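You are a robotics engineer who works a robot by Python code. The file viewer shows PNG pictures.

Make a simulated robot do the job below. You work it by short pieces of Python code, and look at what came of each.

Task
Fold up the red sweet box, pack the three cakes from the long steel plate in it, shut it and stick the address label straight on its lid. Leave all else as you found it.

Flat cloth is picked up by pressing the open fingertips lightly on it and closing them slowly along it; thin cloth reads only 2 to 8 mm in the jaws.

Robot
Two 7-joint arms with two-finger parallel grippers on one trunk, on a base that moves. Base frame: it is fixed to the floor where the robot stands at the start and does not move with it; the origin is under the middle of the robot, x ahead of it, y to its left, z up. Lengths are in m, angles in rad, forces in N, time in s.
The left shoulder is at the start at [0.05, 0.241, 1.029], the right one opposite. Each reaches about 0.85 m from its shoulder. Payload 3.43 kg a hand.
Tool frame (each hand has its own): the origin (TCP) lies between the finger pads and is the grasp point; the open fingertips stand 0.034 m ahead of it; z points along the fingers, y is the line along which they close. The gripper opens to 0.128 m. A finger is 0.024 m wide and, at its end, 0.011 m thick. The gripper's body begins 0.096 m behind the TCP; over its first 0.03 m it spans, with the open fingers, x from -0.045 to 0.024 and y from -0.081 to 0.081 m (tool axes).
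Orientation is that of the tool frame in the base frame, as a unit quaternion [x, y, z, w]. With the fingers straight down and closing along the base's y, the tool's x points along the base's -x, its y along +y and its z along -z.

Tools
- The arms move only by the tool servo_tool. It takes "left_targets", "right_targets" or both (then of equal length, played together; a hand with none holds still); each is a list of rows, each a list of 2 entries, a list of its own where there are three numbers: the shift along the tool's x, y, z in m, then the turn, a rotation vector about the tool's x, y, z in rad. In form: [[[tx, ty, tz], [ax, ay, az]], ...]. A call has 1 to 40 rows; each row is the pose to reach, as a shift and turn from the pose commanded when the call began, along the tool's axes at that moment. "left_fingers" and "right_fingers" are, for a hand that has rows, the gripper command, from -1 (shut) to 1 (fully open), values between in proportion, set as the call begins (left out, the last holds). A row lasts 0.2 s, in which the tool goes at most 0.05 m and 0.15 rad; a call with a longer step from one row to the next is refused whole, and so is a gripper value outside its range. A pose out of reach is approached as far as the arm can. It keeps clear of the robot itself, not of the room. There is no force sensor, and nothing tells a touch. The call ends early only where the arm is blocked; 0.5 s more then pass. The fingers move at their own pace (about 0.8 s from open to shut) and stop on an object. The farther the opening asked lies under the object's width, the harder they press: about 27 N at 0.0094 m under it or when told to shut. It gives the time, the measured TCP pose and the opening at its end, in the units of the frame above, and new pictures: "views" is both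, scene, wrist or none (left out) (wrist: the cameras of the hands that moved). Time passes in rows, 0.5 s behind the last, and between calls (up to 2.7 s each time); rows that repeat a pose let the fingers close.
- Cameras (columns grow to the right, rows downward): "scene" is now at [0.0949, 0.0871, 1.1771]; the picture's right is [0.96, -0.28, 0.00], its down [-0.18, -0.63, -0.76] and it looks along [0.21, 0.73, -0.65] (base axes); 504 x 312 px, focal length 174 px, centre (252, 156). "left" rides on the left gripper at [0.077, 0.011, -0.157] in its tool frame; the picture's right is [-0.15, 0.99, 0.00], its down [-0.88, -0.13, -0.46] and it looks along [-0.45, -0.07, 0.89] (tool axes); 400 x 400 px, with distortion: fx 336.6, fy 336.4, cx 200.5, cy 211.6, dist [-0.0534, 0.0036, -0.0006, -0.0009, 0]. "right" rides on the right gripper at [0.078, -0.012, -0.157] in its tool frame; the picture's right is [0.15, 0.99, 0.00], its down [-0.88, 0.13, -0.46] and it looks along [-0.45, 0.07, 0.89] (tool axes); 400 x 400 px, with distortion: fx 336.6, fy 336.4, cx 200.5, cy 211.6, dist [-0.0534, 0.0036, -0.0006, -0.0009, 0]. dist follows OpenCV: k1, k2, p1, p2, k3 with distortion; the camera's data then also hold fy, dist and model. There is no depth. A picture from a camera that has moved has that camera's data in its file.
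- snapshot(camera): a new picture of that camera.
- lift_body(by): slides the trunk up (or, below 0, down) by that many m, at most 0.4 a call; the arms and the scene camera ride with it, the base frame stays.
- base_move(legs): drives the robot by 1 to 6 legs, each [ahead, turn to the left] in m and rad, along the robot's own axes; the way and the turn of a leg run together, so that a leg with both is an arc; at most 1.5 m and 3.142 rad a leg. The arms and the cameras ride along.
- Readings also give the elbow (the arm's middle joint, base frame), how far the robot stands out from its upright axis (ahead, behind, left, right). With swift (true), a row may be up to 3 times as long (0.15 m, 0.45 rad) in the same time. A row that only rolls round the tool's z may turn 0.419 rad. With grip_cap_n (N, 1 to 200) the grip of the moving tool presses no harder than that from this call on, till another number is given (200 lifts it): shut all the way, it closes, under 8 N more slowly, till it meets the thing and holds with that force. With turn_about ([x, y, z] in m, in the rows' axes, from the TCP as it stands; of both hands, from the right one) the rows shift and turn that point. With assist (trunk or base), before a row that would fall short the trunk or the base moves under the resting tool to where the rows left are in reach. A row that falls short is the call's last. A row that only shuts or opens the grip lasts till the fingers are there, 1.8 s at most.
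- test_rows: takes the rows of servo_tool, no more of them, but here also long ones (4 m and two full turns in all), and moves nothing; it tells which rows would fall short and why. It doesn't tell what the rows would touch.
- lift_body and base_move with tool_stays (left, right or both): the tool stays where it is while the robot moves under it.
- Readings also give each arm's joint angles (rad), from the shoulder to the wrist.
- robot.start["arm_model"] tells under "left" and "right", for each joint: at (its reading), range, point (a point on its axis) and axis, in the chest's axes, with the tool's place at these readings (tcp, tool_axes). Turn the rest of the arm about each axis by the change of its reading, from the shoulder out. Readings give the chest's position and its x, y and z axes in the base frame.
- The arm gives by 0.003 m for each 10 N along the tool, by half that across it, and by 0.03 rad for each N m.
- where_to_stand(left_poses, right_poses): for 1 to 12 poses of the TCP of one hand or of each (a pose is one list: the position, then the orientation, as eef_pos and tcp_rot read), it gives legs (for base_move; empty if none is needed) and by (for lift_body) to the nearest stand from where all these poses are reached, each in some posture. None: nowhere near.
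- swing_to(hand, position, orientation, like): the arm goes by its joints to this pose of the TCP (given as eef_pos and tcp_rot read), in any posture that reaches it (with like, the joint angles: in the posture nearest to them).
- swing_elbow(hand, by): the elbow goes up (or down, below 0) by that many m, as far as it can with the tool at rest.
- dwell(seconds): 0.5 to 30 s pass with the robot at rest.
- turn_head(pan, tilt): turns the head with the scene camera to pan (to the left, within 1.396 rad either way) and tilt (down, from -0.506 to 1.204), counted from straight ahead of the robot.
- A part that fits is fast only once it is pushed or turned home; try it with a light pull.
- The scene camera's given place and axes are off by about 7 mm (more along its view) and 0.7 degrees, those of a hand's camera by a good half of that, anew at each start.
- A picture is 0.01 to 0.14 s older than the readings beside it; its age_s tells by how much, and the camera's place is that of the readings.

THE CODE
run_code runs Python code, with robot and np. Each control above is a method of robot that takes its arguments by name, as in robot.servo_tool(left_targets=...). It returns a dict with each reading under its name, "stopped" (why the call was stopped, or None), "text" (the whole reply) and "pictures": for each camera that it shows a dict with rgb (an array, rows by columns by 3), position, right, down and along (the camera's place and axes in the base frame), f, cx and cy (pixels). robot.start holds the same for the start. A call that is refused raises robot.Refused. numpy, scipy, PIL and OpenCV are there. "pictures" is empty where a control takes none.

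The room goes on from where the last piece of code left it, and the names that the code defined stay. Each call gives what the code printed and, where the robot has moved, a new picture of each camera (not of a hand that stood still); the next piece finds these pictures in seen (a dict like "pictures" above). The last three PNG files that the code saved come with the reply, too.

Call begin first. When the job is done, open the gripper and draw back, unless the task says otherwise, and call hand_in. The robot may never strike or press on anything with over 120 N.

Request:
begin()

```text
The code runs in /workdir/runs/start0.
time: 0.0
left_eef_pos: [0.1378, 0.5067, 1.0814]
left_tcp_rot: [0.0, 1.0, 0.0, 0.0]
left_grip_width: 0.1281
left_joint angles: [2.037, 0.166, 0.806, 1.841, 0.878, 2.011, 0.789]
left_elbow: [0.3117, 0.3068, 1.1797]
right_eef_pos: [0.3673, 0.0598, 1.0815]
right_tcp_rot: [0.0, 1.0, 0.0, 0.001]
right_grip_width: 0.128
right_joint angles: [2.072, -0.056, -1.222, 1.213, -1.169, 2.011, -1.691]
right_elbow: [0.3187, -0.2041, 1.1837]
trunk travel left (down, up): [-0.2, 0.201]
robot x, y, heading: [0.0027, 0.0016, 0.0]
stands out: [0.413, 0.28, 0.587, 0.295]
chest position: [0.0007, 0.0005, 1.0283]
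chest axes: [[1.0, 0.0, 0.0], [0.0, 1.0, 0.0], [0.0, 0.0, 1.0]]
head pan, tilt: [1.292, 0.714]
at 0 s; pictures: scene, right, left
```

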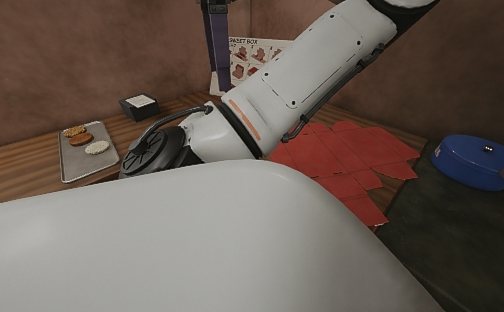

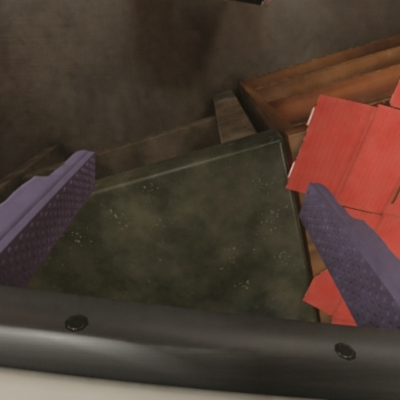

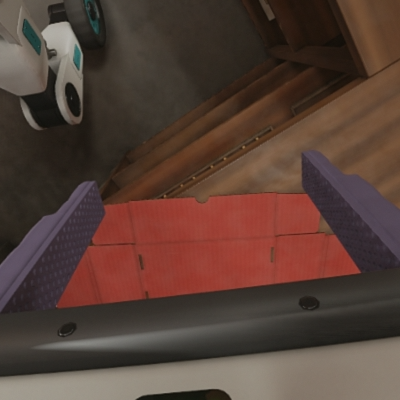

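```python
import json
s=robot.start
for k,v in s.items():
    if k!='pictures': print(k, v)
for k,v in s['pictures'].items():
    print(k,{a:b for a,b in v.items() if a!='rgb'})
import os
print(os.getcwd(), os.listdir('.'))
print([a for a in dir(robot) if not a.startswith('_')])
```

```text
stopped None
text time: 0.0
left_eef_pos: [0.1378, 0.5067, 1.0814]
left_tcp_rot: [0.0, 1.0, 0.0, 0.0]
left_grip_width: 0.1281
left_joint angles: [2.037, 0.166, 0.806, 1.841, 0.878, 2.011, 0.789]
left_elbow: [0.3117, 0.3068, 1.1797]
right_eef_pos: [0.3673, 0.0598, 1.0815]
right_tcp_rot: [0.0, 1.0, 0.0, 0.001]
right_grip_width: 0.128
right_joint angles: [2.072, -0.056, -1.222, 1.213, -1.169, 2.011, -1.691]
right_elbow: [0.3187, -0.2041, 1.1837]
trunk travel left (down, up): [-0.2, 0.201]
robot x, y, heading: [0.0027, 0.0016, 0.0]
stands out: [0.413, 0.28, 0.587, 0.295]
chest position: [0.0007, 0.0005, 1.0283]
chest axes: [[1.0, 0.0, 0.0], [0.0, 1.0, 0.0], [0.0, 0.0, 1.0]]
head pan, tilt: [1.292, 0.714]
time 0.0
left_eef_pos [0.1378, 0.5067, 1.0814]
left_tcp_rot [0.0, 1.0, 0.0, 0.0]
left_grip_width 0.1281
left_joint angles [2.037, 0.166, 0.806, 1.841, 0.878, 2.011, 0.789]
left_elbow [0.3117, 0.3068, 1.1797]
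right_eef_pos [0.3673, 0.0598, 1.0815]
right_tcp_rot [0.0, 1.0, 0.0, 0.001]
right_grip_width 0.128
right_joint angles [2.072, -0.056, -1.222, 1.213, -1.169, 2.011, -1.691]
right_elbow [0.3187, -0.2041, 1.1837]
trunk travel left (down, up) [-0.2, 0.201]
robot x, y, heading [0.0027, 0.0016, 0.0]
stands out [0.413, 0.28, 0.587, 0.295]
chest position [0.0007, 0.0005, 1.0283]
chest axes [[1.0, 0.0, 0.0], [0.0, 1.0, 0.0], [0.0, 0.0, 1.0]]
head pan, tilt [1.292, 0.714]
arm_model {'left': {'at': [2.03732, 0.16616, 0.80669, 1.84062, 0.87808, 2.00992, 0.78889], 'range': [[-1.15192, 2.96706], [-0.40143, 2.56563], [-2.56563, 2.56563], [0.03491, 2.51327], [-2.86234, 2.86234], [-2.00713, 2.00713], [-3.00197, 3.00197]], 'point': [[0.05, 0.1768, 0.0], [0.05, 0.2412, 0.0], [0.1319, 0.2565, 0.0412], [0.3147, 0.3067, 0.1488], [0.2683, 0.3753, 0.2012], [0.1382, 0.5063, 0.288], [0.1382, 0.5063, 0.233]], 'axis': [[0.0, -1.0, 0.0], [-0.4497, 0.0, 0.8932], [-0.8809, -0.1654, -0.4435], [-0.2225, -0.6824, 0.6963], [0.6375, -0.6422, -0.4257], [-0.7097, -0.7045, 0.0], [0.0004, -0.0004, 1.0]], 'slides': [False, False, False, False, False, False, False], 'tcp': [0.1381, 0.5064, 0.052], 'tool_axes': [[-1.0, 0.0002, 0.0004], [0.0002, 1.0, 0.0004], [-0.0004, 0.0004, -1.0]]}, 'right': {'at': [2.07223, -0.05637, -1.22173, 1.21283, -1.16989, 2.00992, -1.6921], 'range': [[-1.15192, 2.96706], [-0.40143, 2.56563], [-2.56563, 2.56563], [0.03491, 2.51327], [-2.86234, 2.86234], [-2.00713, 2.00713], [-3.00197, 3.00197]], 'point': [[0.05, -0.1767, 0.0], [0.05, -0.2411, 0.0], [0.1314, -0.2359, 0.0446], [0.3172, -0.2049, 0.1543], [0.3456, -0.1242, 0.2022], [0.3679, 0.0591, 0.2889], [0.3679, 0.0591, 0.2339]], 'axis': [[0.0, -1.0, 0.0], [0.4807, 0.0, -0.8769], [0.8755, 0.0563, 0.48], [-0.4349, -0.3415, 0.8332], [0.1094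, 0.8984, 0.4253], [-0.9927, 0.1209, -0.0001], [0.0001, 0.0001, -1.0]], 'slides': [False, False, False, False, False, False, False], 'tcp': [0.3679, 0.0591, 0.0529], 'tool_axes': [[-1.0, -0.0001, -0.0001], [-0.0001, 1.0, 0.0001], [0.0001, 0.0001, -1.0]]}}
scene {'position': array([0.0949, 0.0871, 1.1771]), 'right': array([ 0.9613, -0.2755,  0.    ]), 'down': array([-0.1804, -0.6294, -0.7558]), 'along': array([ 0.2082,  0.7266, -0.6548]), 'f': 174.1, 'cx': 252.0, 'cy': 156.0, 'age_s': 0.036}
right {'position': array([0.2905, 0.0469, 1.2378]), 'right': array([-0.1463,  0.9892, -0.0013]), 'down': array([0.8802, 0.1307, 0.4563]), 'along': array([ 0.4516,  0.0656, -0.8899]), 'f': 336.6, 'cx': 200.5, 'cy': 211.6, 'fy': 336.4, 'dist': array([-0.0534,  0.0036, -0.0006, -0.0009,  0.    ]), 'model': 'radial', 'age_s': 0.049}
left {'position': array([0.0598, 0.5178, 1.2373]), 'right': array([0.1463, 0.9892, 0.0019]), 'down': array([ 0.8807, -0.1311,  0.4552]), 'along': array([ 0.4505, -0.0649, -0.8904]), 'f': 336.6, 'cx': 200.5, 'cy': 211.6, 'fy': 336.4, 'dist': array([-0.0534,  0.0036, -0.0006, -0.0009,  0.    ]), 'model': 'radial', 'age_s': 0.037}
/workdir/runs/start0 ['now.json', '.link', '.new', '.mark', '.shown', 'printed.txt', 'pics']
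['Refused', 'start']
at 0 s; pictures: none, as the robot has not moved
```

```python
import cv2
from PIL import Image
from scipy.spatial.transform import Rotation as R
np.set_printoptions(precision=4, suppress=True, linewidth=160)
def save(pic,name,scale=2,crop=None):
    im=pic['rgb'] if isinstance(pic,dict) else pic
    if crop: im=im[crop[1]:crop[3],crop[0]:crop[2]]
    im=cv2.resize(np.ascontiguousarray(im),None,fx=scale,fy=scale,interpolation=cv2.INTER_CUBIC)
    Image.fromarray(im).save(name)
save(robot.start['pictures']['scene'],'a.png',3)
r=robot.turn_head(pan=0.6,tilt=0.6); p1=r['pictures']['scene']; save(p1,'b.png',3)
r=robot.turn_head(pan=-0.5,tilt=0.6); p2=r['pictures']['scene']; save(p2,'c.png',3)
print(r['text'])
```

```text
time: 3.2
left_eef_pos: [0.1378, 0.5067, 1.0814]
left_tcp_rot: [0.0, 1.0, 0.0, 0.0]
left_grip_width: 0.1281
left_joint angles: [2.037, 0.166, 0.806, 1.841, 0.878, 2.011, 0.789]
left_elbow: [0.3117, 0.3068, 1.1797]
right_eef_pos: [0.3673, 0.0598, 1.0815]
right_tcp_rot: [0.0, 1.0, 0.0, 0.001]
right_grip_width: 0.128
right_joint angles: [2.072, -0.056, -1.222, 1.213, -1.169, 2.011, -1.691]
right_elbow: [0.3187, -0.2041, 1.1837]
trunk travel left (down, up): [-0.2, 0.201]
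robot x, y, heading: [0.0027, 0.0016, 0.0]
stands out: [0.413, 0.28, 0.587, 0.295]
chest position: [0.0007, 0.0005, 1.0284]
chest axes: [[1.0, 0.0, 0.0], [0.0, 1.0, 0.0], [0.0, 0.0, 1.0]]
head pan, tilt: [-0.499, 0.602]
at 3 s; pictures: scene, a.png, b.png, c.png
```

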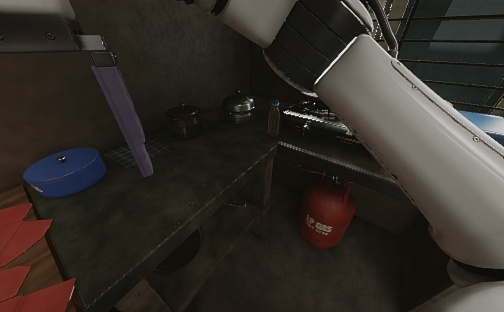

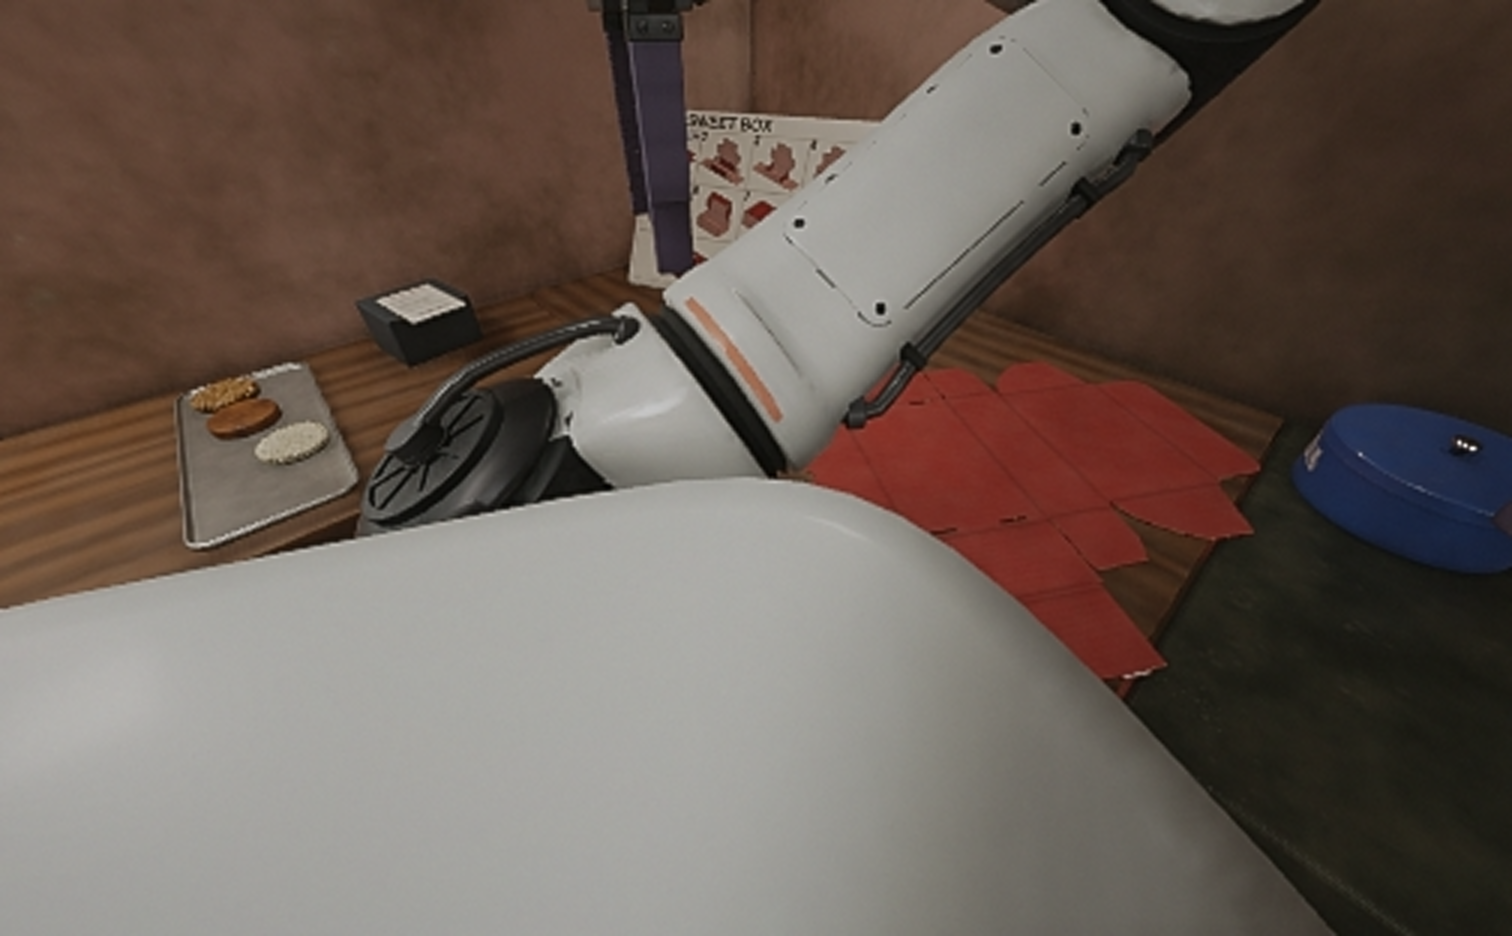

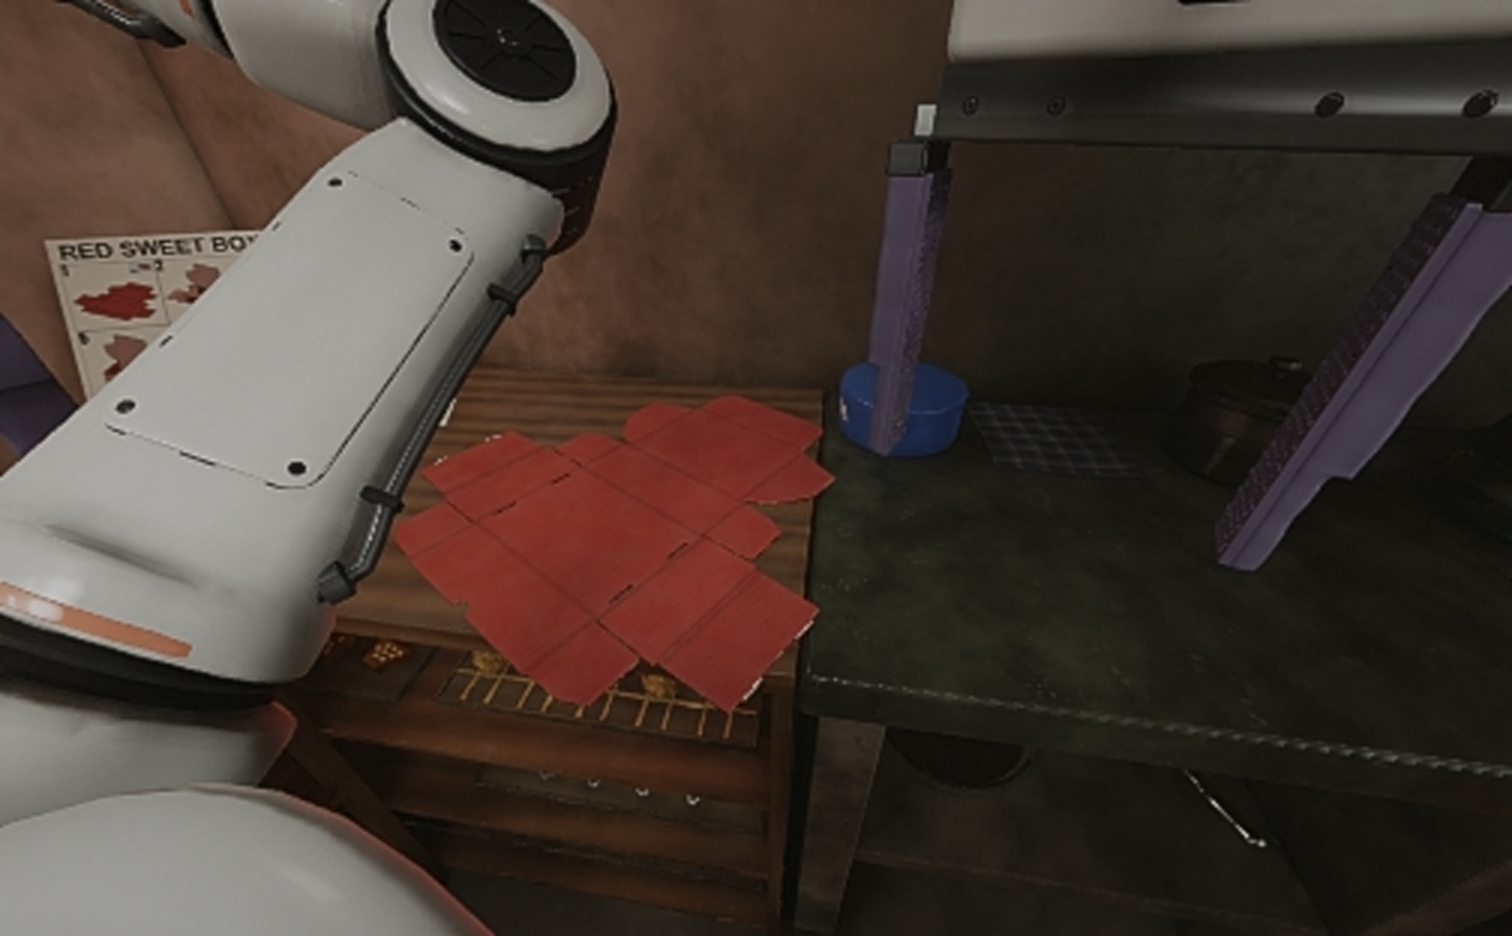

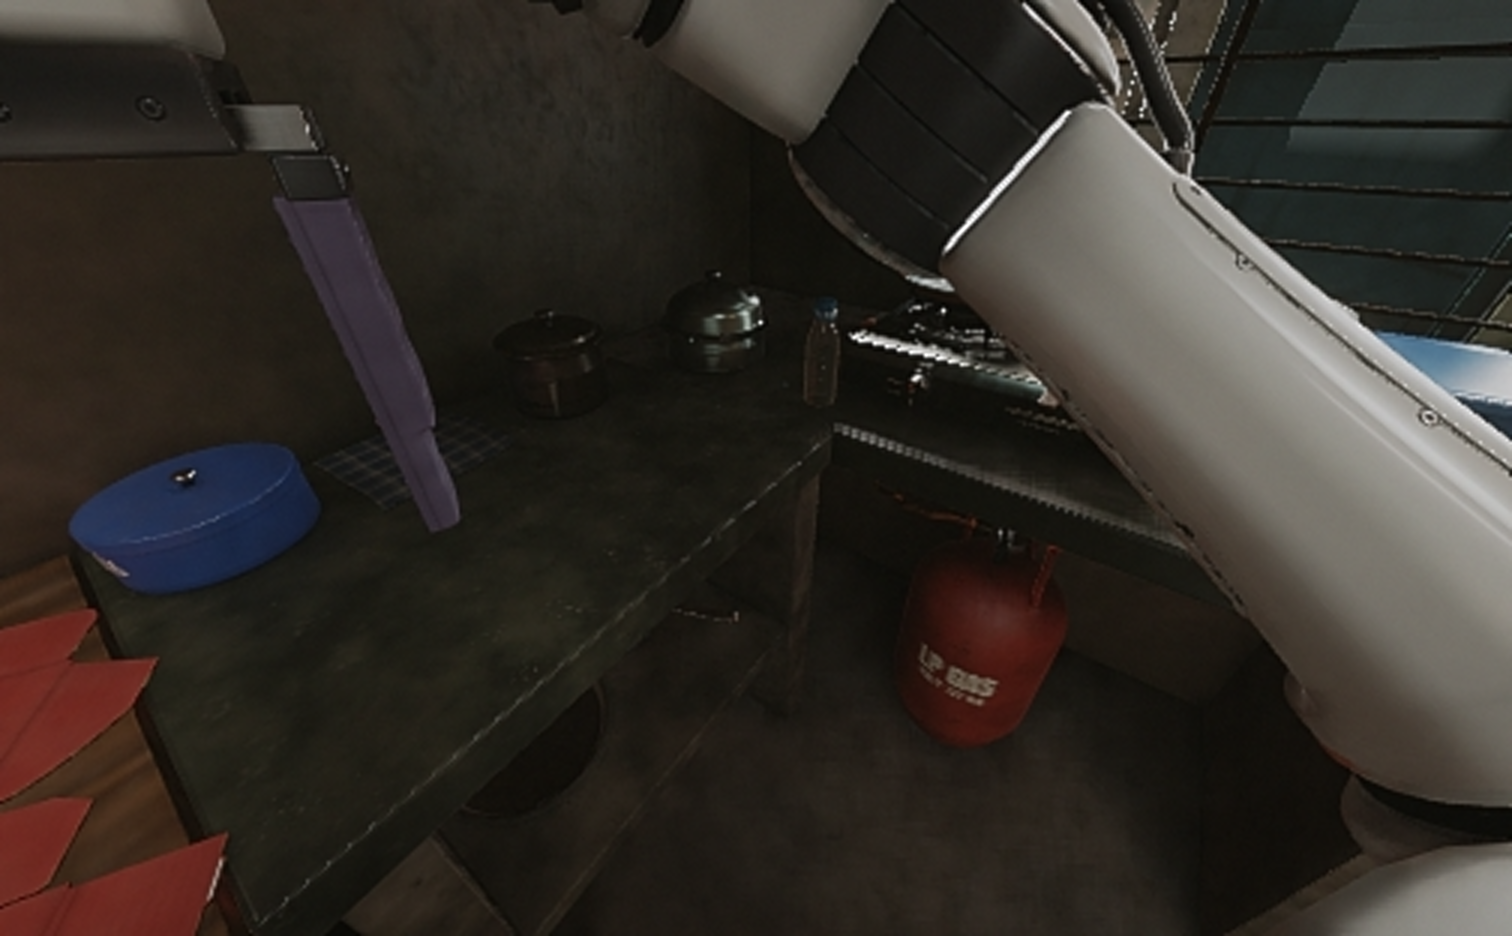

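```python
def ray(pic,u,v):
    if 'dist' in pic:
        K=np.array([[pic['f'],0,pic['cx']],[0,pic['fy'],pic['cy']],[0,0,1]])
        x,y=cv2.undistortPoints(np.array([[[u,v]]],float),K,np.array(pic['dist'],float))[0,0]
    else:
        x=(u-pic['cx'])/pic['f']; y=(v-pic['cy'])/pic['f']
    d=np.array(pic['along'])+x*np.array(pic['right'])+y*np.array(pic['down'])
    return np.array(pic['position']),d/np.linalg.norm(d)
def hit(pic,u,v,z):
    o,d=ray(pic,u,v); return o+d*(z-o[2])/d[2]
def tri(*obs):
    A=np.zeros((3,3));b=np.zeros(3)
    rs=[ray(*o) for o in obs]
    for o,d in rs:
        M=np.eye(3)-np.outer(d,d);A+=M;b+=M@o
    p=np.linalg.solve(A,b)
    return p,[float(np.linalg.norm(np.cross(p-o,d))) for o,d in rs]
def proj(pic,P):
    P=np.atleast_2d(P)-np.array(pic['position'])
    X=np.stack([P@np.array(pic['right']),P@np.array(pic['down']),P@np.array(pic['along'])],1)
    x=X[:,0]/X[:,2];y=X[:,1]/X[:,2]
    if 'dist' in pic:
        k1,k2,p1_,p2_,k3=pic['dist'];r2=x*x+y*y
        f=1+k1*r2+k2*r2*r2
        xd=x*f+2*p1_*x*y+p2_*(r2+2*x*x); yd=y*f+p1_*(r2+2*y*y)+2*p2_*x*y
        return np.stack([pic['f']*xd+pic['cx'],pic['fy']*yd+pic['cy'],X[:,2]],1)
    return np.stack([pic['f']*x+pic['cx'],pic['f']*y+pic['cy'],X[:,2]],1)
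P0=robot.start['pictures']
print(tri((P0['left'],203,200),(p1,155,201)))
print(tri((P0['right'],287,188),(p1,820/3,611/3)), tri((P0['right'],320,95),(p1,733/3,710/3)))
r=robot.turn_head(pan=1.39,tilt=-0.1); p3=r['pictures']['scene']; save(p3,'a.png',2)
r=robot.turn_head(pan=0.3,tilt=-0.3); p4=r['pictures']['scene']; save(p4,'b.png',2)
r=robot.turn_head(pan=-1.39,tilt=0.5); p5=r['pictures']['scene']; save(p5,'c.png',2)
```

```text
(array([0.2736, 0.4914, 0.7823]), [0.002064602052882234, 0.00206460205288227])
(array([0.461 , 0.1956, 0.7903]), [0.0023713129161417176, 0.002371312916141742]) (array([0.3279, 0.2008, 0.8008]), [0.0022771930852112563, 0.002277193085211306])
at 9 s; pictures: scene, a.png, b.png, c.png
```

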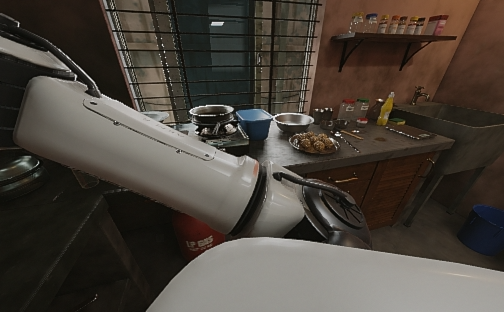

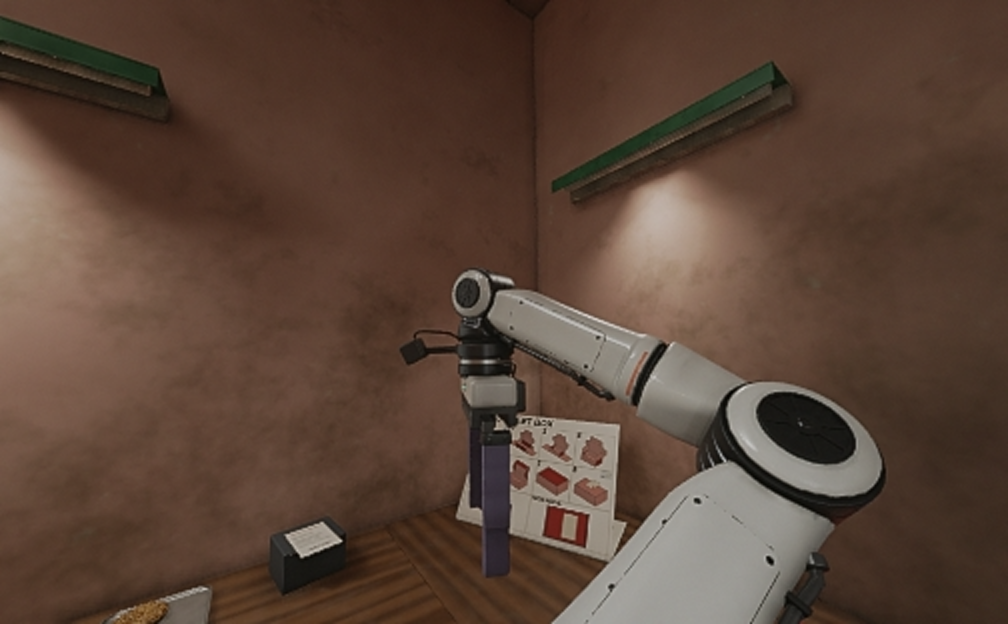

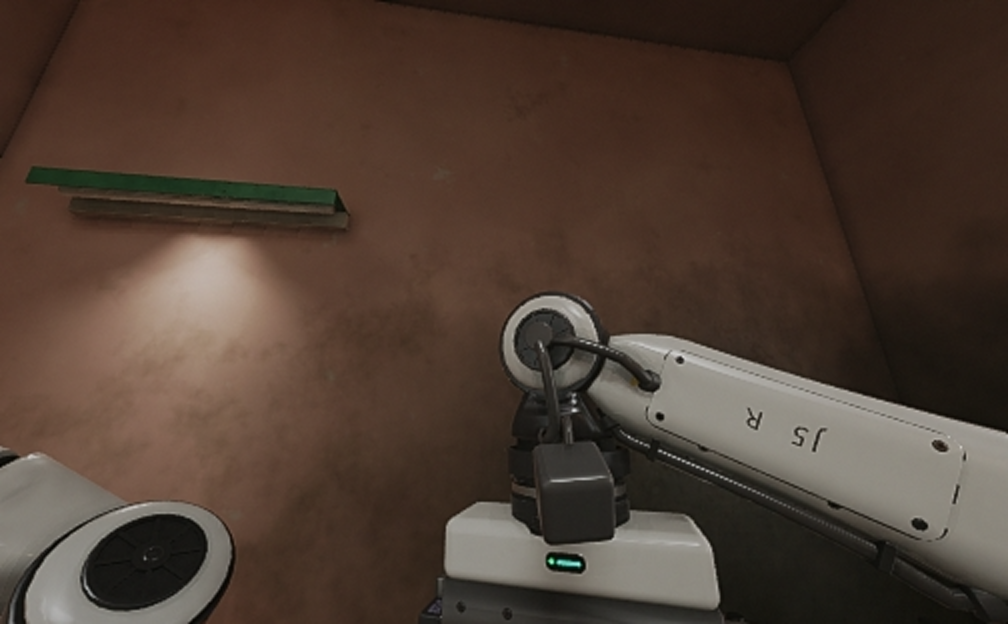

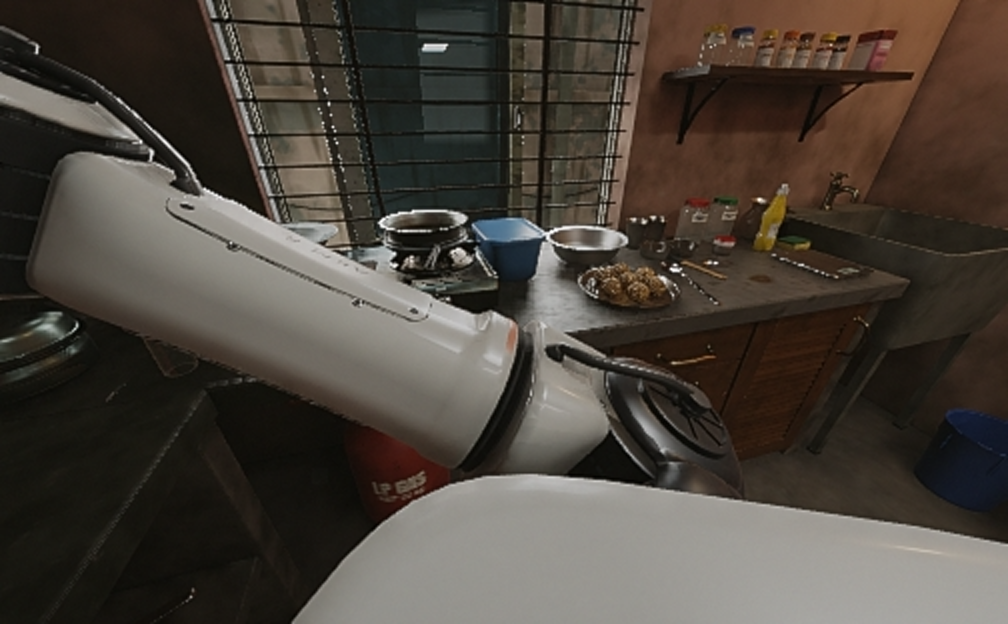

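```python
HELP = r'''
import cv2, numpy as np
from PIL import Image
from scipy.spatial.transform import Rotation as R, Slerp
def A(*a): return np.array(a,float)
def unit(v): v=np.array(v,float); return v/np.linalg.norm(v)
def ortho(pic,z,x0,x1,y0,y1,res=0.002,T=None):
    # picture: up=+x, left=+y (in frame T: 4x4 local->base)
    xs=np.arange(x1,x0,-res); ys=np.arange(y1,y0,-res)
    X,Y=np.meshgrid(xs,ys,indexing='ij')
    P=np.stack([X.ravel(),Y.ravel(),np.full(X.size,z)],1)
    if T is not None: P=P@T[:3,:3].T+T[:3,3]
    uv=proj(pic,P)
    Q=P-np.array(pic['position']); rr=np.hypot(Q@np.array(pic['right']),Q@np.array(pic['down']))/np.maximum(uv[:,2],1e-6)
    bad=(uv[:,2]<=0)|(rr>2)
    uv[bad,:2]=-10
    mx=uv[:,0].reshape(X.shape).astype(np.float32); my=uv[:,1].reshape(X.shape).astype(np.float32)
    return cv2.remap(pic['rgb'],mx,my,cv2.INTER_CUBIC)
def grid(im,x0,x1,y0,y1,res,step=0.1,col=(0,255,255)):
    im=im.copy(); ov=im.copy()
    for x in np.arange(np.ceil(x0/step-1e-6)*step,x1+1e-9,step):
        r_=int(round((x1-x)/res)); cv2.line(ov,(0,r_),(im.shape[1],r_),col,1)
    for y in np.arange(np.ceil(y0/step-1e-6)*step,y1+1e-9,step):
        c=int(round((y1-y)/res)); cv2.line(ov,(c,0),(c,im.shape[0]),col,1)
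    im=cv2.addWeighted(ov,0.3,im,0.7,0)
    for x in np.arange(np.ceil(x0/step-1e-6)*step,x1+1e-9,step):
        r_=int(round((x1-x)/res)); cv2.putText(im,'%.2f'%x,(2,r_-2),0,0.4,col,1)
    for y in np.arange(np.ceil(y0/step-1e-6)*step,y1+1e-9,step):
        c=int(round((y1-y)/res)); cv2.putText(im,'%.2f'%y,(c+2,12),0,0.4,col,1)
    return im
def bright(im,g=0.7):
    return (255*(im/255.)**g).astype(np.uint8)
'''
open('help1.py','w').write(HELP); exec(HELP)
b=(-0.6,1.1,-0.3,1.3)
ims=[ortho(p,0.783,*b,res=0.002) for p in (P0['scene'],p1,p3)]
for n,i in zip('abc',ims): Image.fromarray(grid(bright(i),*b,0.002)).save(n+'.png')
```

```text
at 9 s; pictures: a.png, b.png, c.png
```

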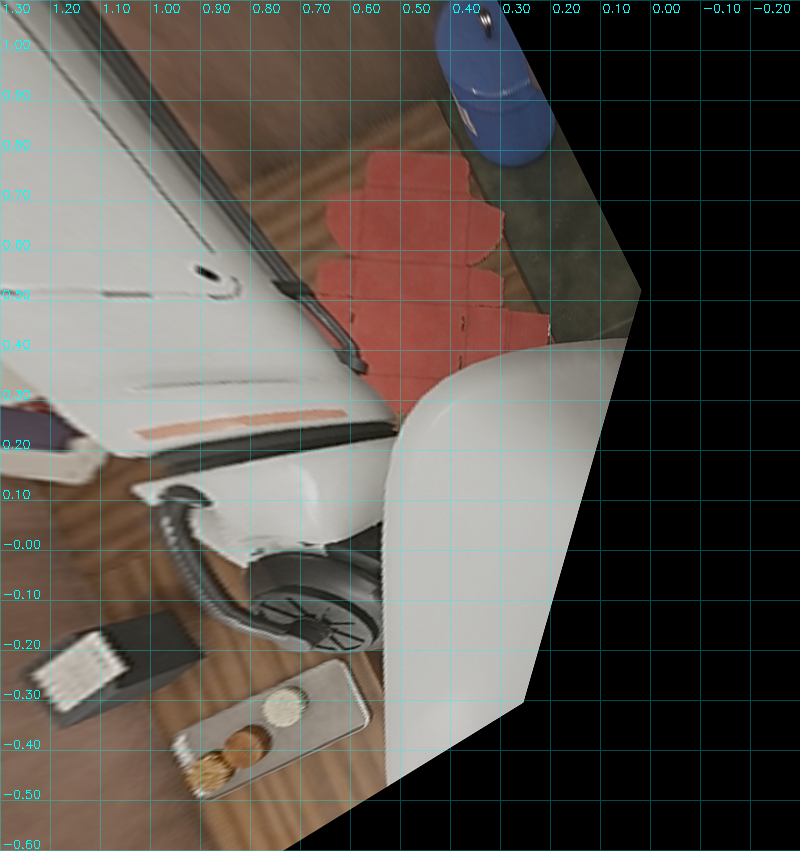

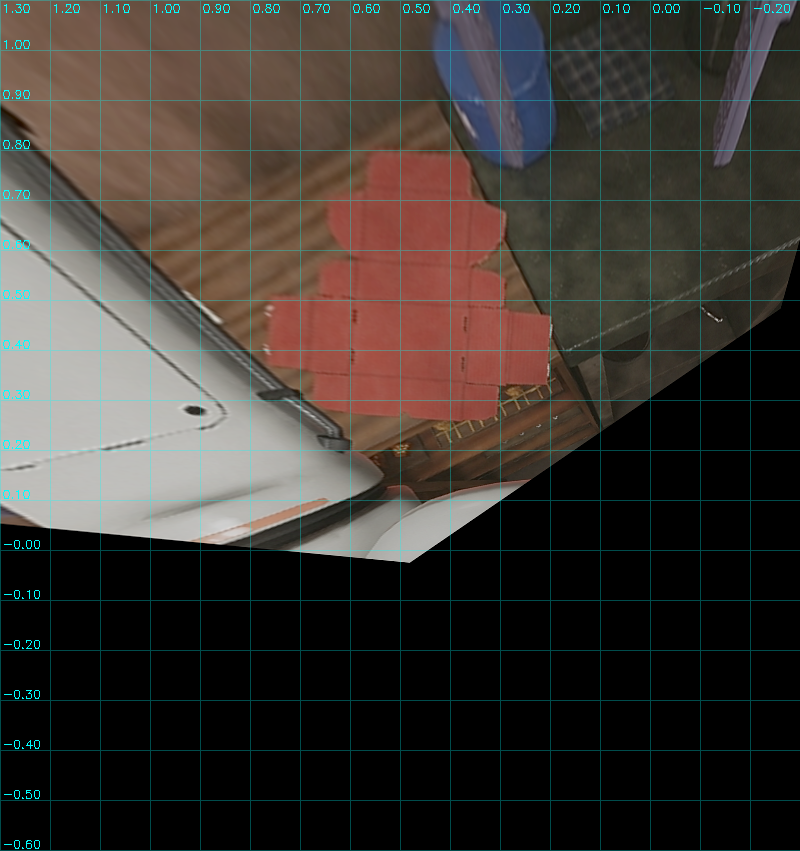

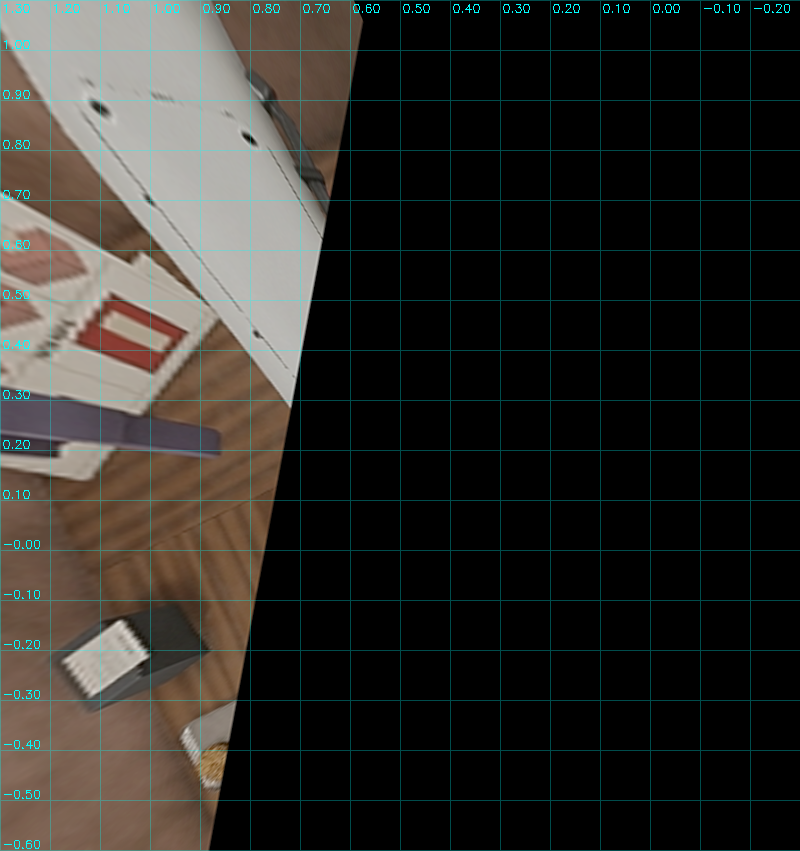

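```python
HELP2 = r'''
S={'last':robot.start}
cmd={}
def meas(h,r=None):
    r=r or S['last']
    return np.array(r[h+'_eef_pos'],float),R.from_quat(r[h+'_tcp_rot'])
def sync(h=None):
    for k in ([h] if h else ['left','right']): cmd[k]=meas(k)
def upd(r):
    S['last']=r; return r
def frame(z,y=None,x=None):
    z=unit(z)
    if y is not None:
        y=np.array(y,float); y=unit(y-z*(y@z)); x=np.cross(y,z)
    else:
        x=np.array(x,float); x=unit(x-z*(x@z)); y=np.cross(z,x)
    return R.from_matrix(np.stack([x,y,z],1))
def path(p0,r0,wps,ds,da):
    out=[]
    for p,r_ in wps:
        p=p0 if p is None else np.array(p,float); r_=r0 if r_ is None else r_
        dr=(r0.inv()*r_).as_rotvec()
        n=int(max(1,np.ceil(np.linalg.norm(p-p0)/ds-1e-6),np.ceil(np.linalg.norm(dr)/da-1e-6)))
        for i in range(1,n+1): out.append((p0+(p-p0)*i/n, r0*R.from_rotvec(dr*i/n)))
        p0,r0=p,r_
    return out
def torows(h,poses):
    p0,r0=cmd[h]
    return [[r0.inv().apply(p-p0).tolist(),(r0.inv()*r_).as_rotvec().tolist()] for p,r_ in poses]
def fw(w): return float(np.clip(w/0.064-1,-1,1))
def report(r=None,hs=('left','right')):
    r=r or S['last']
    for h in hs:
        p,q=meas(h,r); e=p-cmd[h][0]; er=(q*cmd[h][1].inv()).as_rotvec()
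        print(h[0].upper(),'p',p,'err mm',np.round(e*1000,1),'rot err',np.round(er,3),'w',r[h+'_grip_width'],'elb',r[h+'_elbow'],'q',np.round(r[h+'_joint angles'],2).tolist())
    if r.get('stopped'): print('STOPPED',r['stopped'])
def play(L=None,Rr=None,lw=None,rw=None,views='none',quiet=False,**kw):
    n=max(len(L or []),len(Rr or []),1)
    if L is None and lw is not None: L=[cmd['left']]
    if Rr is None and rw is not None: Rr=[cmd['right']]
    if L is not None: L=L+[L[-1]]*(n-len(L))
    if Rr is not None: Rr=Rr+[Rr[-1]]*(n-len(Rr))
    for i in range(0,n,40):
        a={}
        if L is not None:
            a['left_targets']=torows('left',L[i:i+40])
            if lw is not None: a['left_fingers']=fw(lw)
        if Rr is not None:
            a['right_targets']=torows('right',Rr[i:i+40])
            if rw is not None: a['right_fingers']=fw(rw)
        if i+40>=n and views!='none': a['views']=views
        r=upd(robot.servo_tool(**a,**kw))
        if L is not None: cmd['left']=L[i:i+40][-1]
        if Rr is not None: cmd['right']=Rr[i:i+40][-1]
        if r['stopped']:
            report(r); print(r['text'][:600]); sync()
            raise RuntimeError('stopped: '+str(r['stopped']))
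    if not quiet: report(r,[h for h,x in (('left',L),('right',Rr)) if x is not None])
    return r
def go(L=None,Rr=None,lw=None,rw=None,ds=0.04,da=0.13,**kw):
    if isinstance(L,tuple): L=[L]
    if isinstance(Rr,tuple): Rr=[Rr]
    if L is not None: L=path(*cmd['left'],L,ds,da)
    if Rr is not None: Rr=path(*cmd['right'],Rr,ds,da)
    return play(L,Rr,lw,rw,**kw)
def test(L=None,Rr=None):
    a={}
    if isinstance(L,tuple): L=[L]
    if isinstance(Rr,tuple): Rr=[Rr]
    if L: a['left_targets']=torows('left',L)
    if Rr: a['right_targets']=torows('right',Rr)
    r=robot.test_rows(**a); print(r['text']); return r
def snap(c):
    r=robot.snapshot(camera=c); return r['pictures'][c]
CAM={'left':A(0.077,0.011,-0.157),'right':A(0.078,-0.012,-0.157)}
CAX={'left':np.array([[-0.1463,0.9892,-0.0019],[-0.8807,-0.1311,-0.4552],[-0.4505,-0.0649,0.8904]]).T,
     'right':np.array([[0.1463,0.9892,0.0013],[-0.8802,0.1307,-0.4563],[-0.4516,0.0656,0.8899]]).T}
def campose(h,pos,target,down):
    al=unit(np.array(target)-np.array(pos)); d=np.array(down,float); d=unit(d-al*(d@al)); rt=np.cross(d,al)
    Rm=R.from_matrix(np.stack([rt,d,al],1))*R.from_matrix(CAX[h]).inv()
    return np.array(pos)-Rm.apply(CAM[h]),Rm
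AM=robot.start['arm_model']
def fk(h,q):
    m=AM[h]; Rm=np.eye(3); t=np.zeros(3); pts=[];axs=[]
    for i in range(7):
        p=np.array(m['point'][i]); a=np.array(m['axis'][i]); a=a/np.linalg.norm(a)
        pts.append(Rm@p+t); axs.append(Rm@a)
        Ri=R.from_rotvec(a*(q[i]-m['at'][i])).as_matrix()
        t=t+Rm@(p-Ri@p); Rm=Rm@Ri
    return Rm@np.array(m['tcp'])+t, Rm@np.array(m['tool_axes']).T, np.array(pts), np.array(axs)
def chest(r=None):
    r=r or S['last']; return np.array(r['chest position']),np.array(r['chest axes']).T
def ik(h,p,rot,q0,ch=None,it=80):
    c,Cm=ch or chest()
    pt=Cm.T@(np.array(p)-c); Rt=Cm.T@rot.as_matrix()
    rg=np.array(AM[h]['range']); q=np.array(q0,float)
    for k in range(it):
        pp,RR,pts,axs=fk(h,q)
        e=np.r_[pt-pp,0.3*R.from_matrix(Rt@RR.T).as_rotvec()]
        if np.linalg.norm(e)<2e-4: break
        J=np.r_[np.cross(axs,pp-pts).T,0.3*axs.T]
        for _ in range(3):
            dq=J.T@np.linalg.solve(J@J.T+1e-4*np.eye(6),e)
            lim=((q<=rg[:,0]+0.021)&(dq<0))|((q>=rg[:,1]-0.021)&(dq>0))
            if not lim.any(): break
            J=J.copy(); J[:,lim]=0
        m=np.abs(dq).max()
        if m>0.3: dq*=0.3/m
        q=np.clip(q+dq,rg[:,0]+0.02,rg[:,1]-0.02)
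    return q,np.linalg.norm(e),pts@Cm.T+c
'''
open('help2.py','w').write(HELP2); exec(HELP2)
upd(r); sync()
print(fk('left',r['left_joint angles'])[:2])
print(tri((p3,283,262),(P0['scene'],240,88)))
for dn in ([0,0,-1],[0,0,1]):
    ps=campose('left',(0.12,0.68,1.12),(0.33,1.03,0.93),dn)
    print(ps[0],ps[1].as_matrix())
    test(L=ps)
```

```text
(array([0.1382, 0.5061, 0.0521]), array([[-1.    , -0.0004,  0.0001],
       [-0.0004,  1.    ,  0.0002],
       [-0.0001,  0.0002, -1.    ]]))
(array([0.1751, 0.3795, 1.0918]), [0.026956837880272654, 0.026956837880272883])
[0.2023 0.817  1.0481] [[-0.1444  0.8465  0.5125]
 [ 0.0437 -0.512   0.8579]
 [ 0.9886  0.1463  0.0369]]
every row is in reach
[0.2012 0.8154 1.0441] [[-0.2759 -0.907   0.3181]
 [-0.7442  0.4111  0.5265]
 [-0.6083 -0.0915 -0.7884]]
every row is in reach
at 9 s; pictures: scene
```

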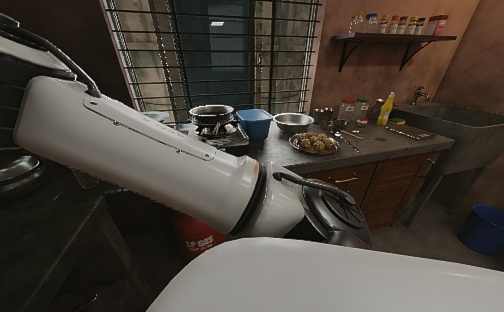

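```python
ps=campose('left',(0.11,0.66,1.14),(0.33,1.03,1.02),[0,0,1]); print(ps[0])
r=go(L=ps,views='wrist')
pS1=r['pictures']['left']
save(np.rot90(bright(pS1['rgb'],0.8),2),'a.png',3)
r=robot.turn_head(pan=1.0,tilt=0.6)
```

```text
[0.1959 0.8046 1.0908]
L p [0.1981 0.804  1.0918] err mm [ 2.2 -0.6  1. ] rot err [-0.    -0.    -0.002] w 0.1281 elb [0.247, 0.3935, 1.2138] q [2.29, 0.45, 1.16, 1.5, 1.68, 1.28, 2.12]
at 15 s; pictures: scene, left, a.png
```

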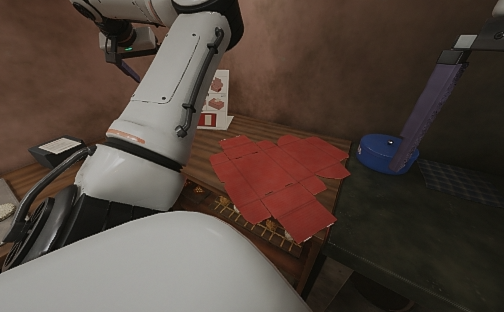

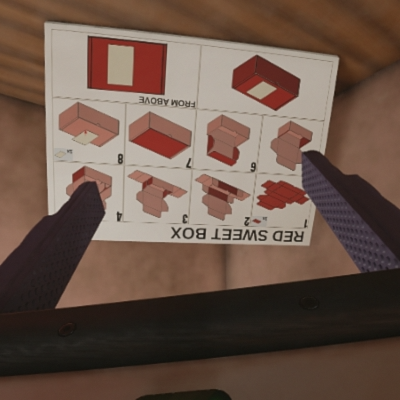

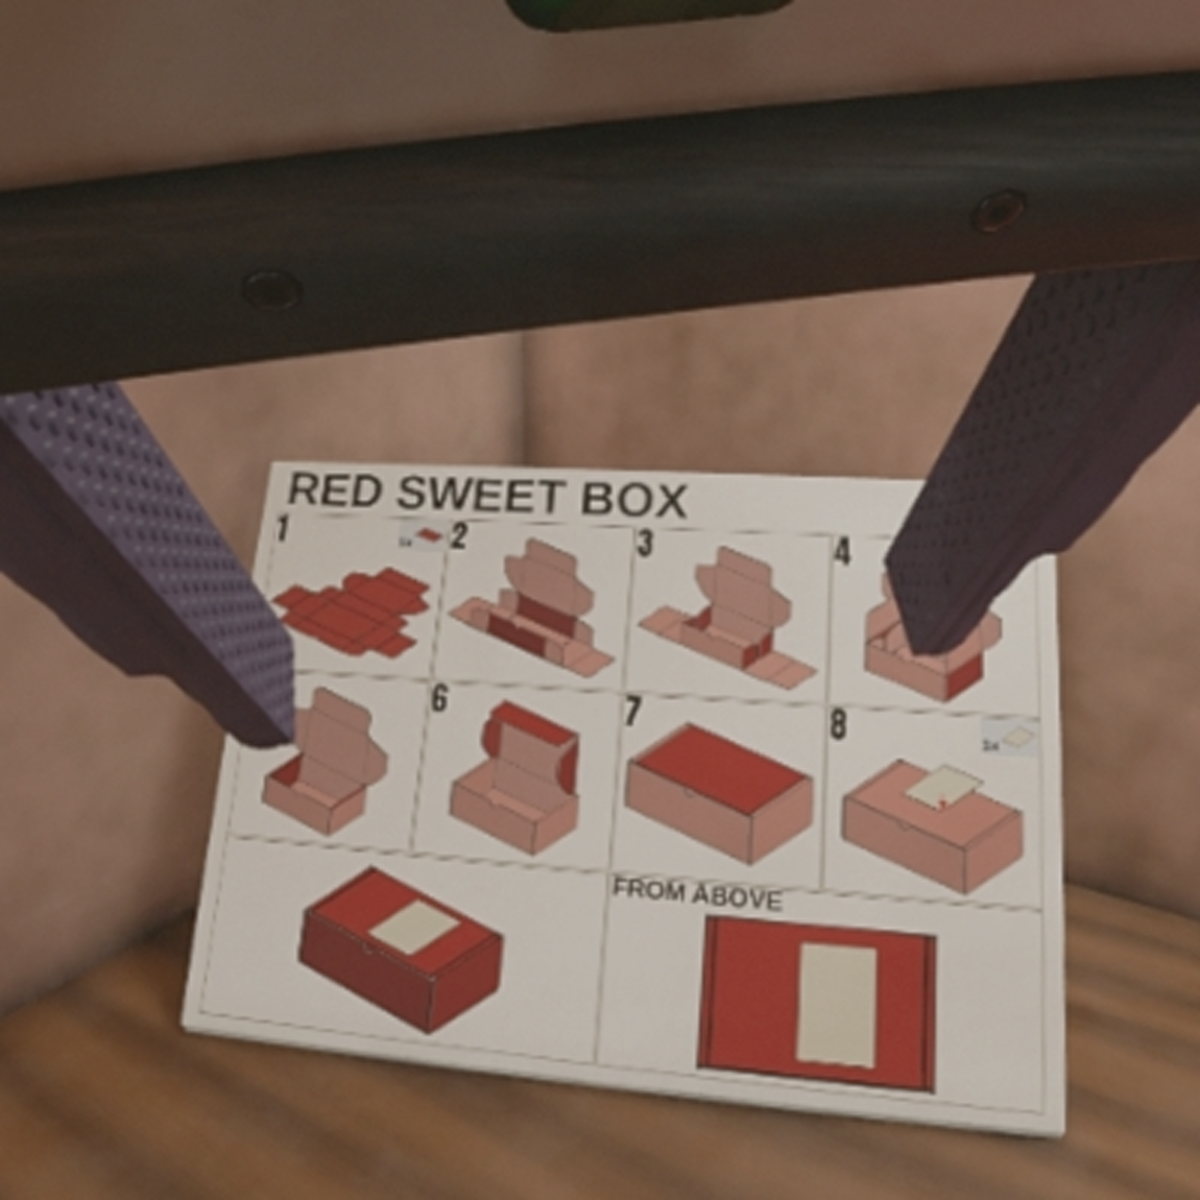

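```python
ps=campose('left',(0.17,0.76,1.12),(0.33,1.03,1.08),[0,0,1]); print(ps[0])
r=go(L=ps,views='wrist')
pS2=r['pictures']['left']
save(np.rot90(bright(pS2['rgb'],0.8),2),'a.png',3.5)
```

```text
[0.2584 0.9093 1.0957]
L p [0.2584 0.9085 1.0951] err mm [ 0.  -0.8 -0.6] rot err [-0.003 -0.002 -0.002] w 0.1281 elb [0.2186, 0.4529, 1.1798] q [2.27, 0.69, 1.25, 1.03, 1.79, 1.06, 2.33]
at 16 s; pictures: scene, left, a.png
```

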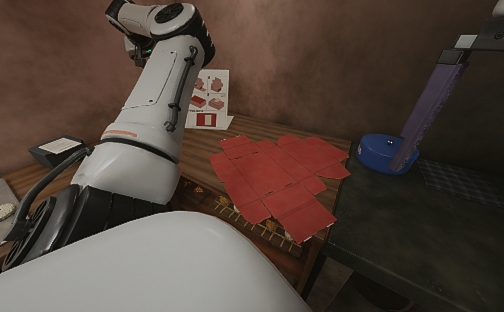

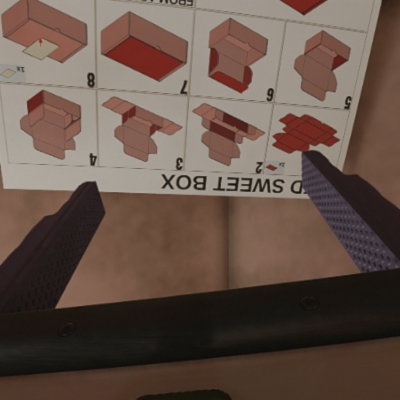

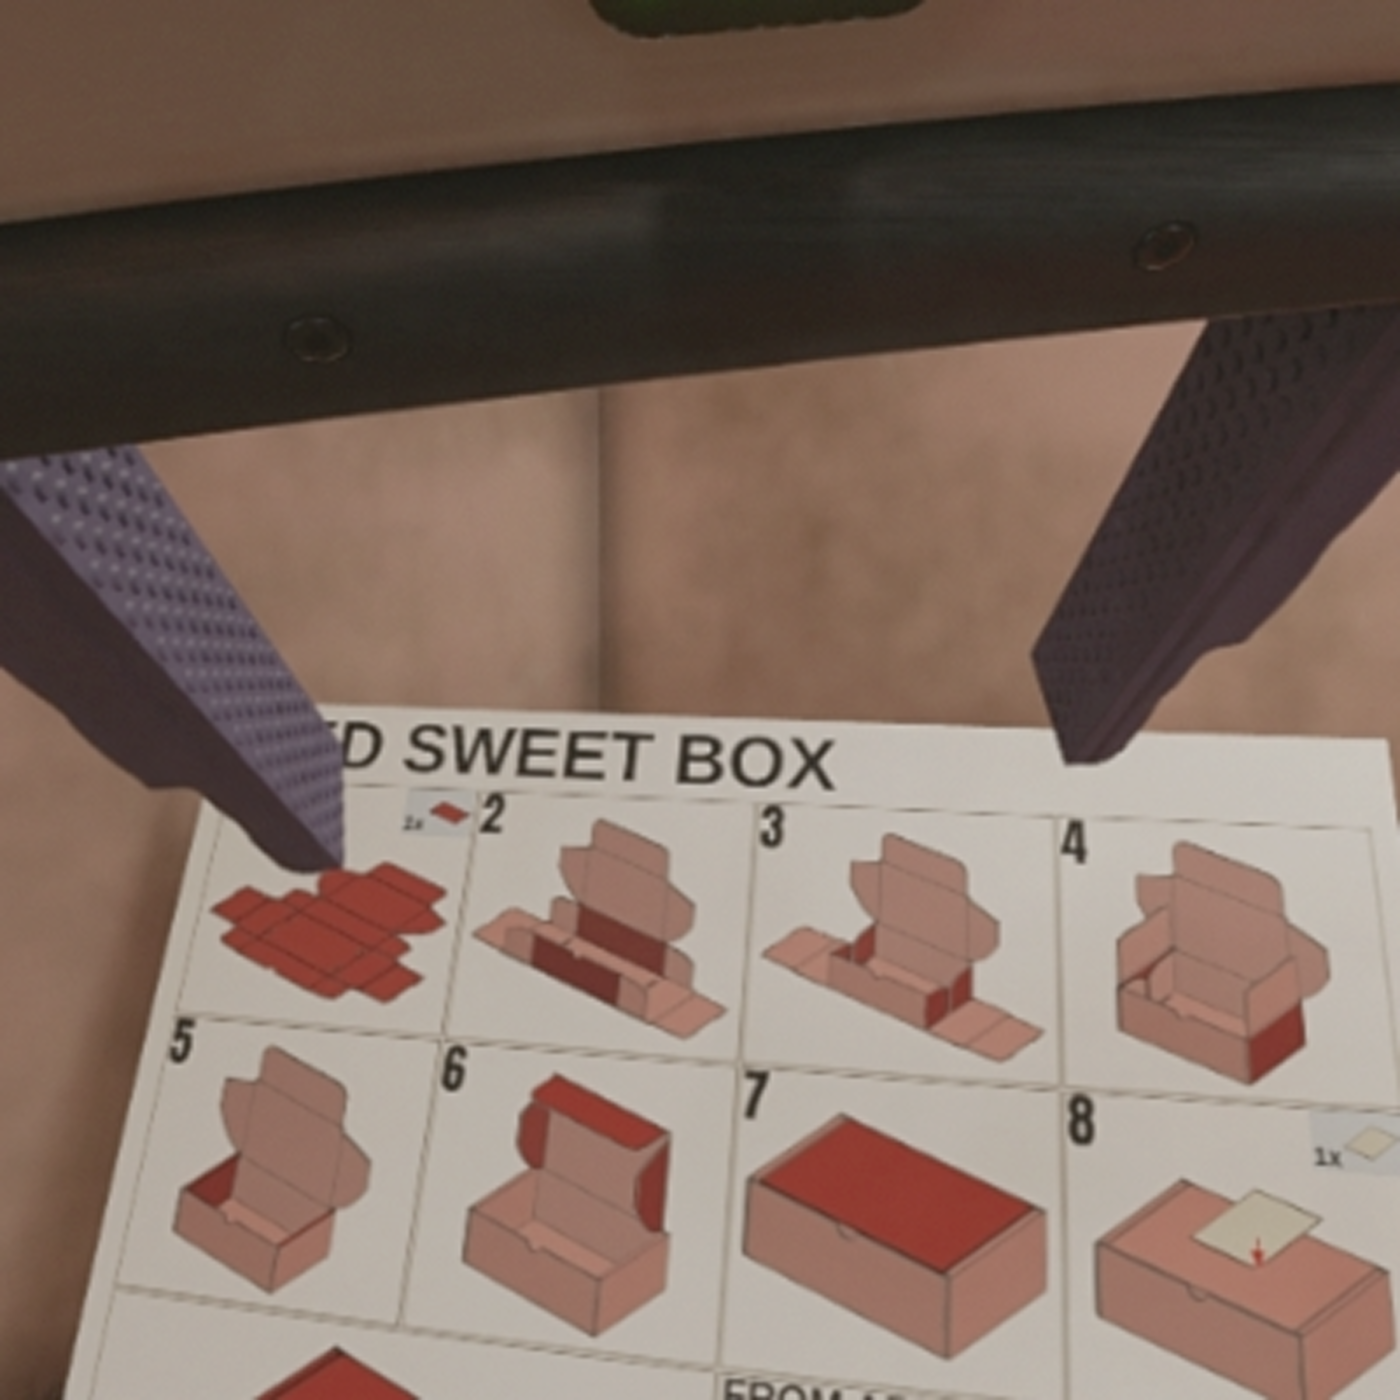

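```python
print(tri((pS1,400-630/3,400-485/3),(pS2,400-745/3.5,400-760/3.5)))
ps=campose('left',(0.2,0.74,1.06),(0.36,0.97,0.93),[0,0,1]); print(ps[0],ps[1].apply([0,0,1]))
r=go(L=ps,views='wrist')
pS3=r['pictures']['left']
save(np.rot90(bright(pS3['rgb'],0.8),2),'a.png',3)
```

```text
(array([0.2826, 0.9299, 1.075 ]), [0.001469474039343704, 0.0014694740393437252])
[0.2902 0.8697 0.9843] [ 0.3534  0.5047 -0.7877]
L p [0.2922 0.8682 0.9814] err mm [ 2.  -1.5 -2.9] rot err [ 0.004  0.004 -0.   ] w 0.1281 elb [0.247, 0.4523, 1.1441] q [2.08, 0.68, 1.41, 1.03, 1.65, 1.17, 2.4]
at 17 s; pictures: scene, left, a.png
```

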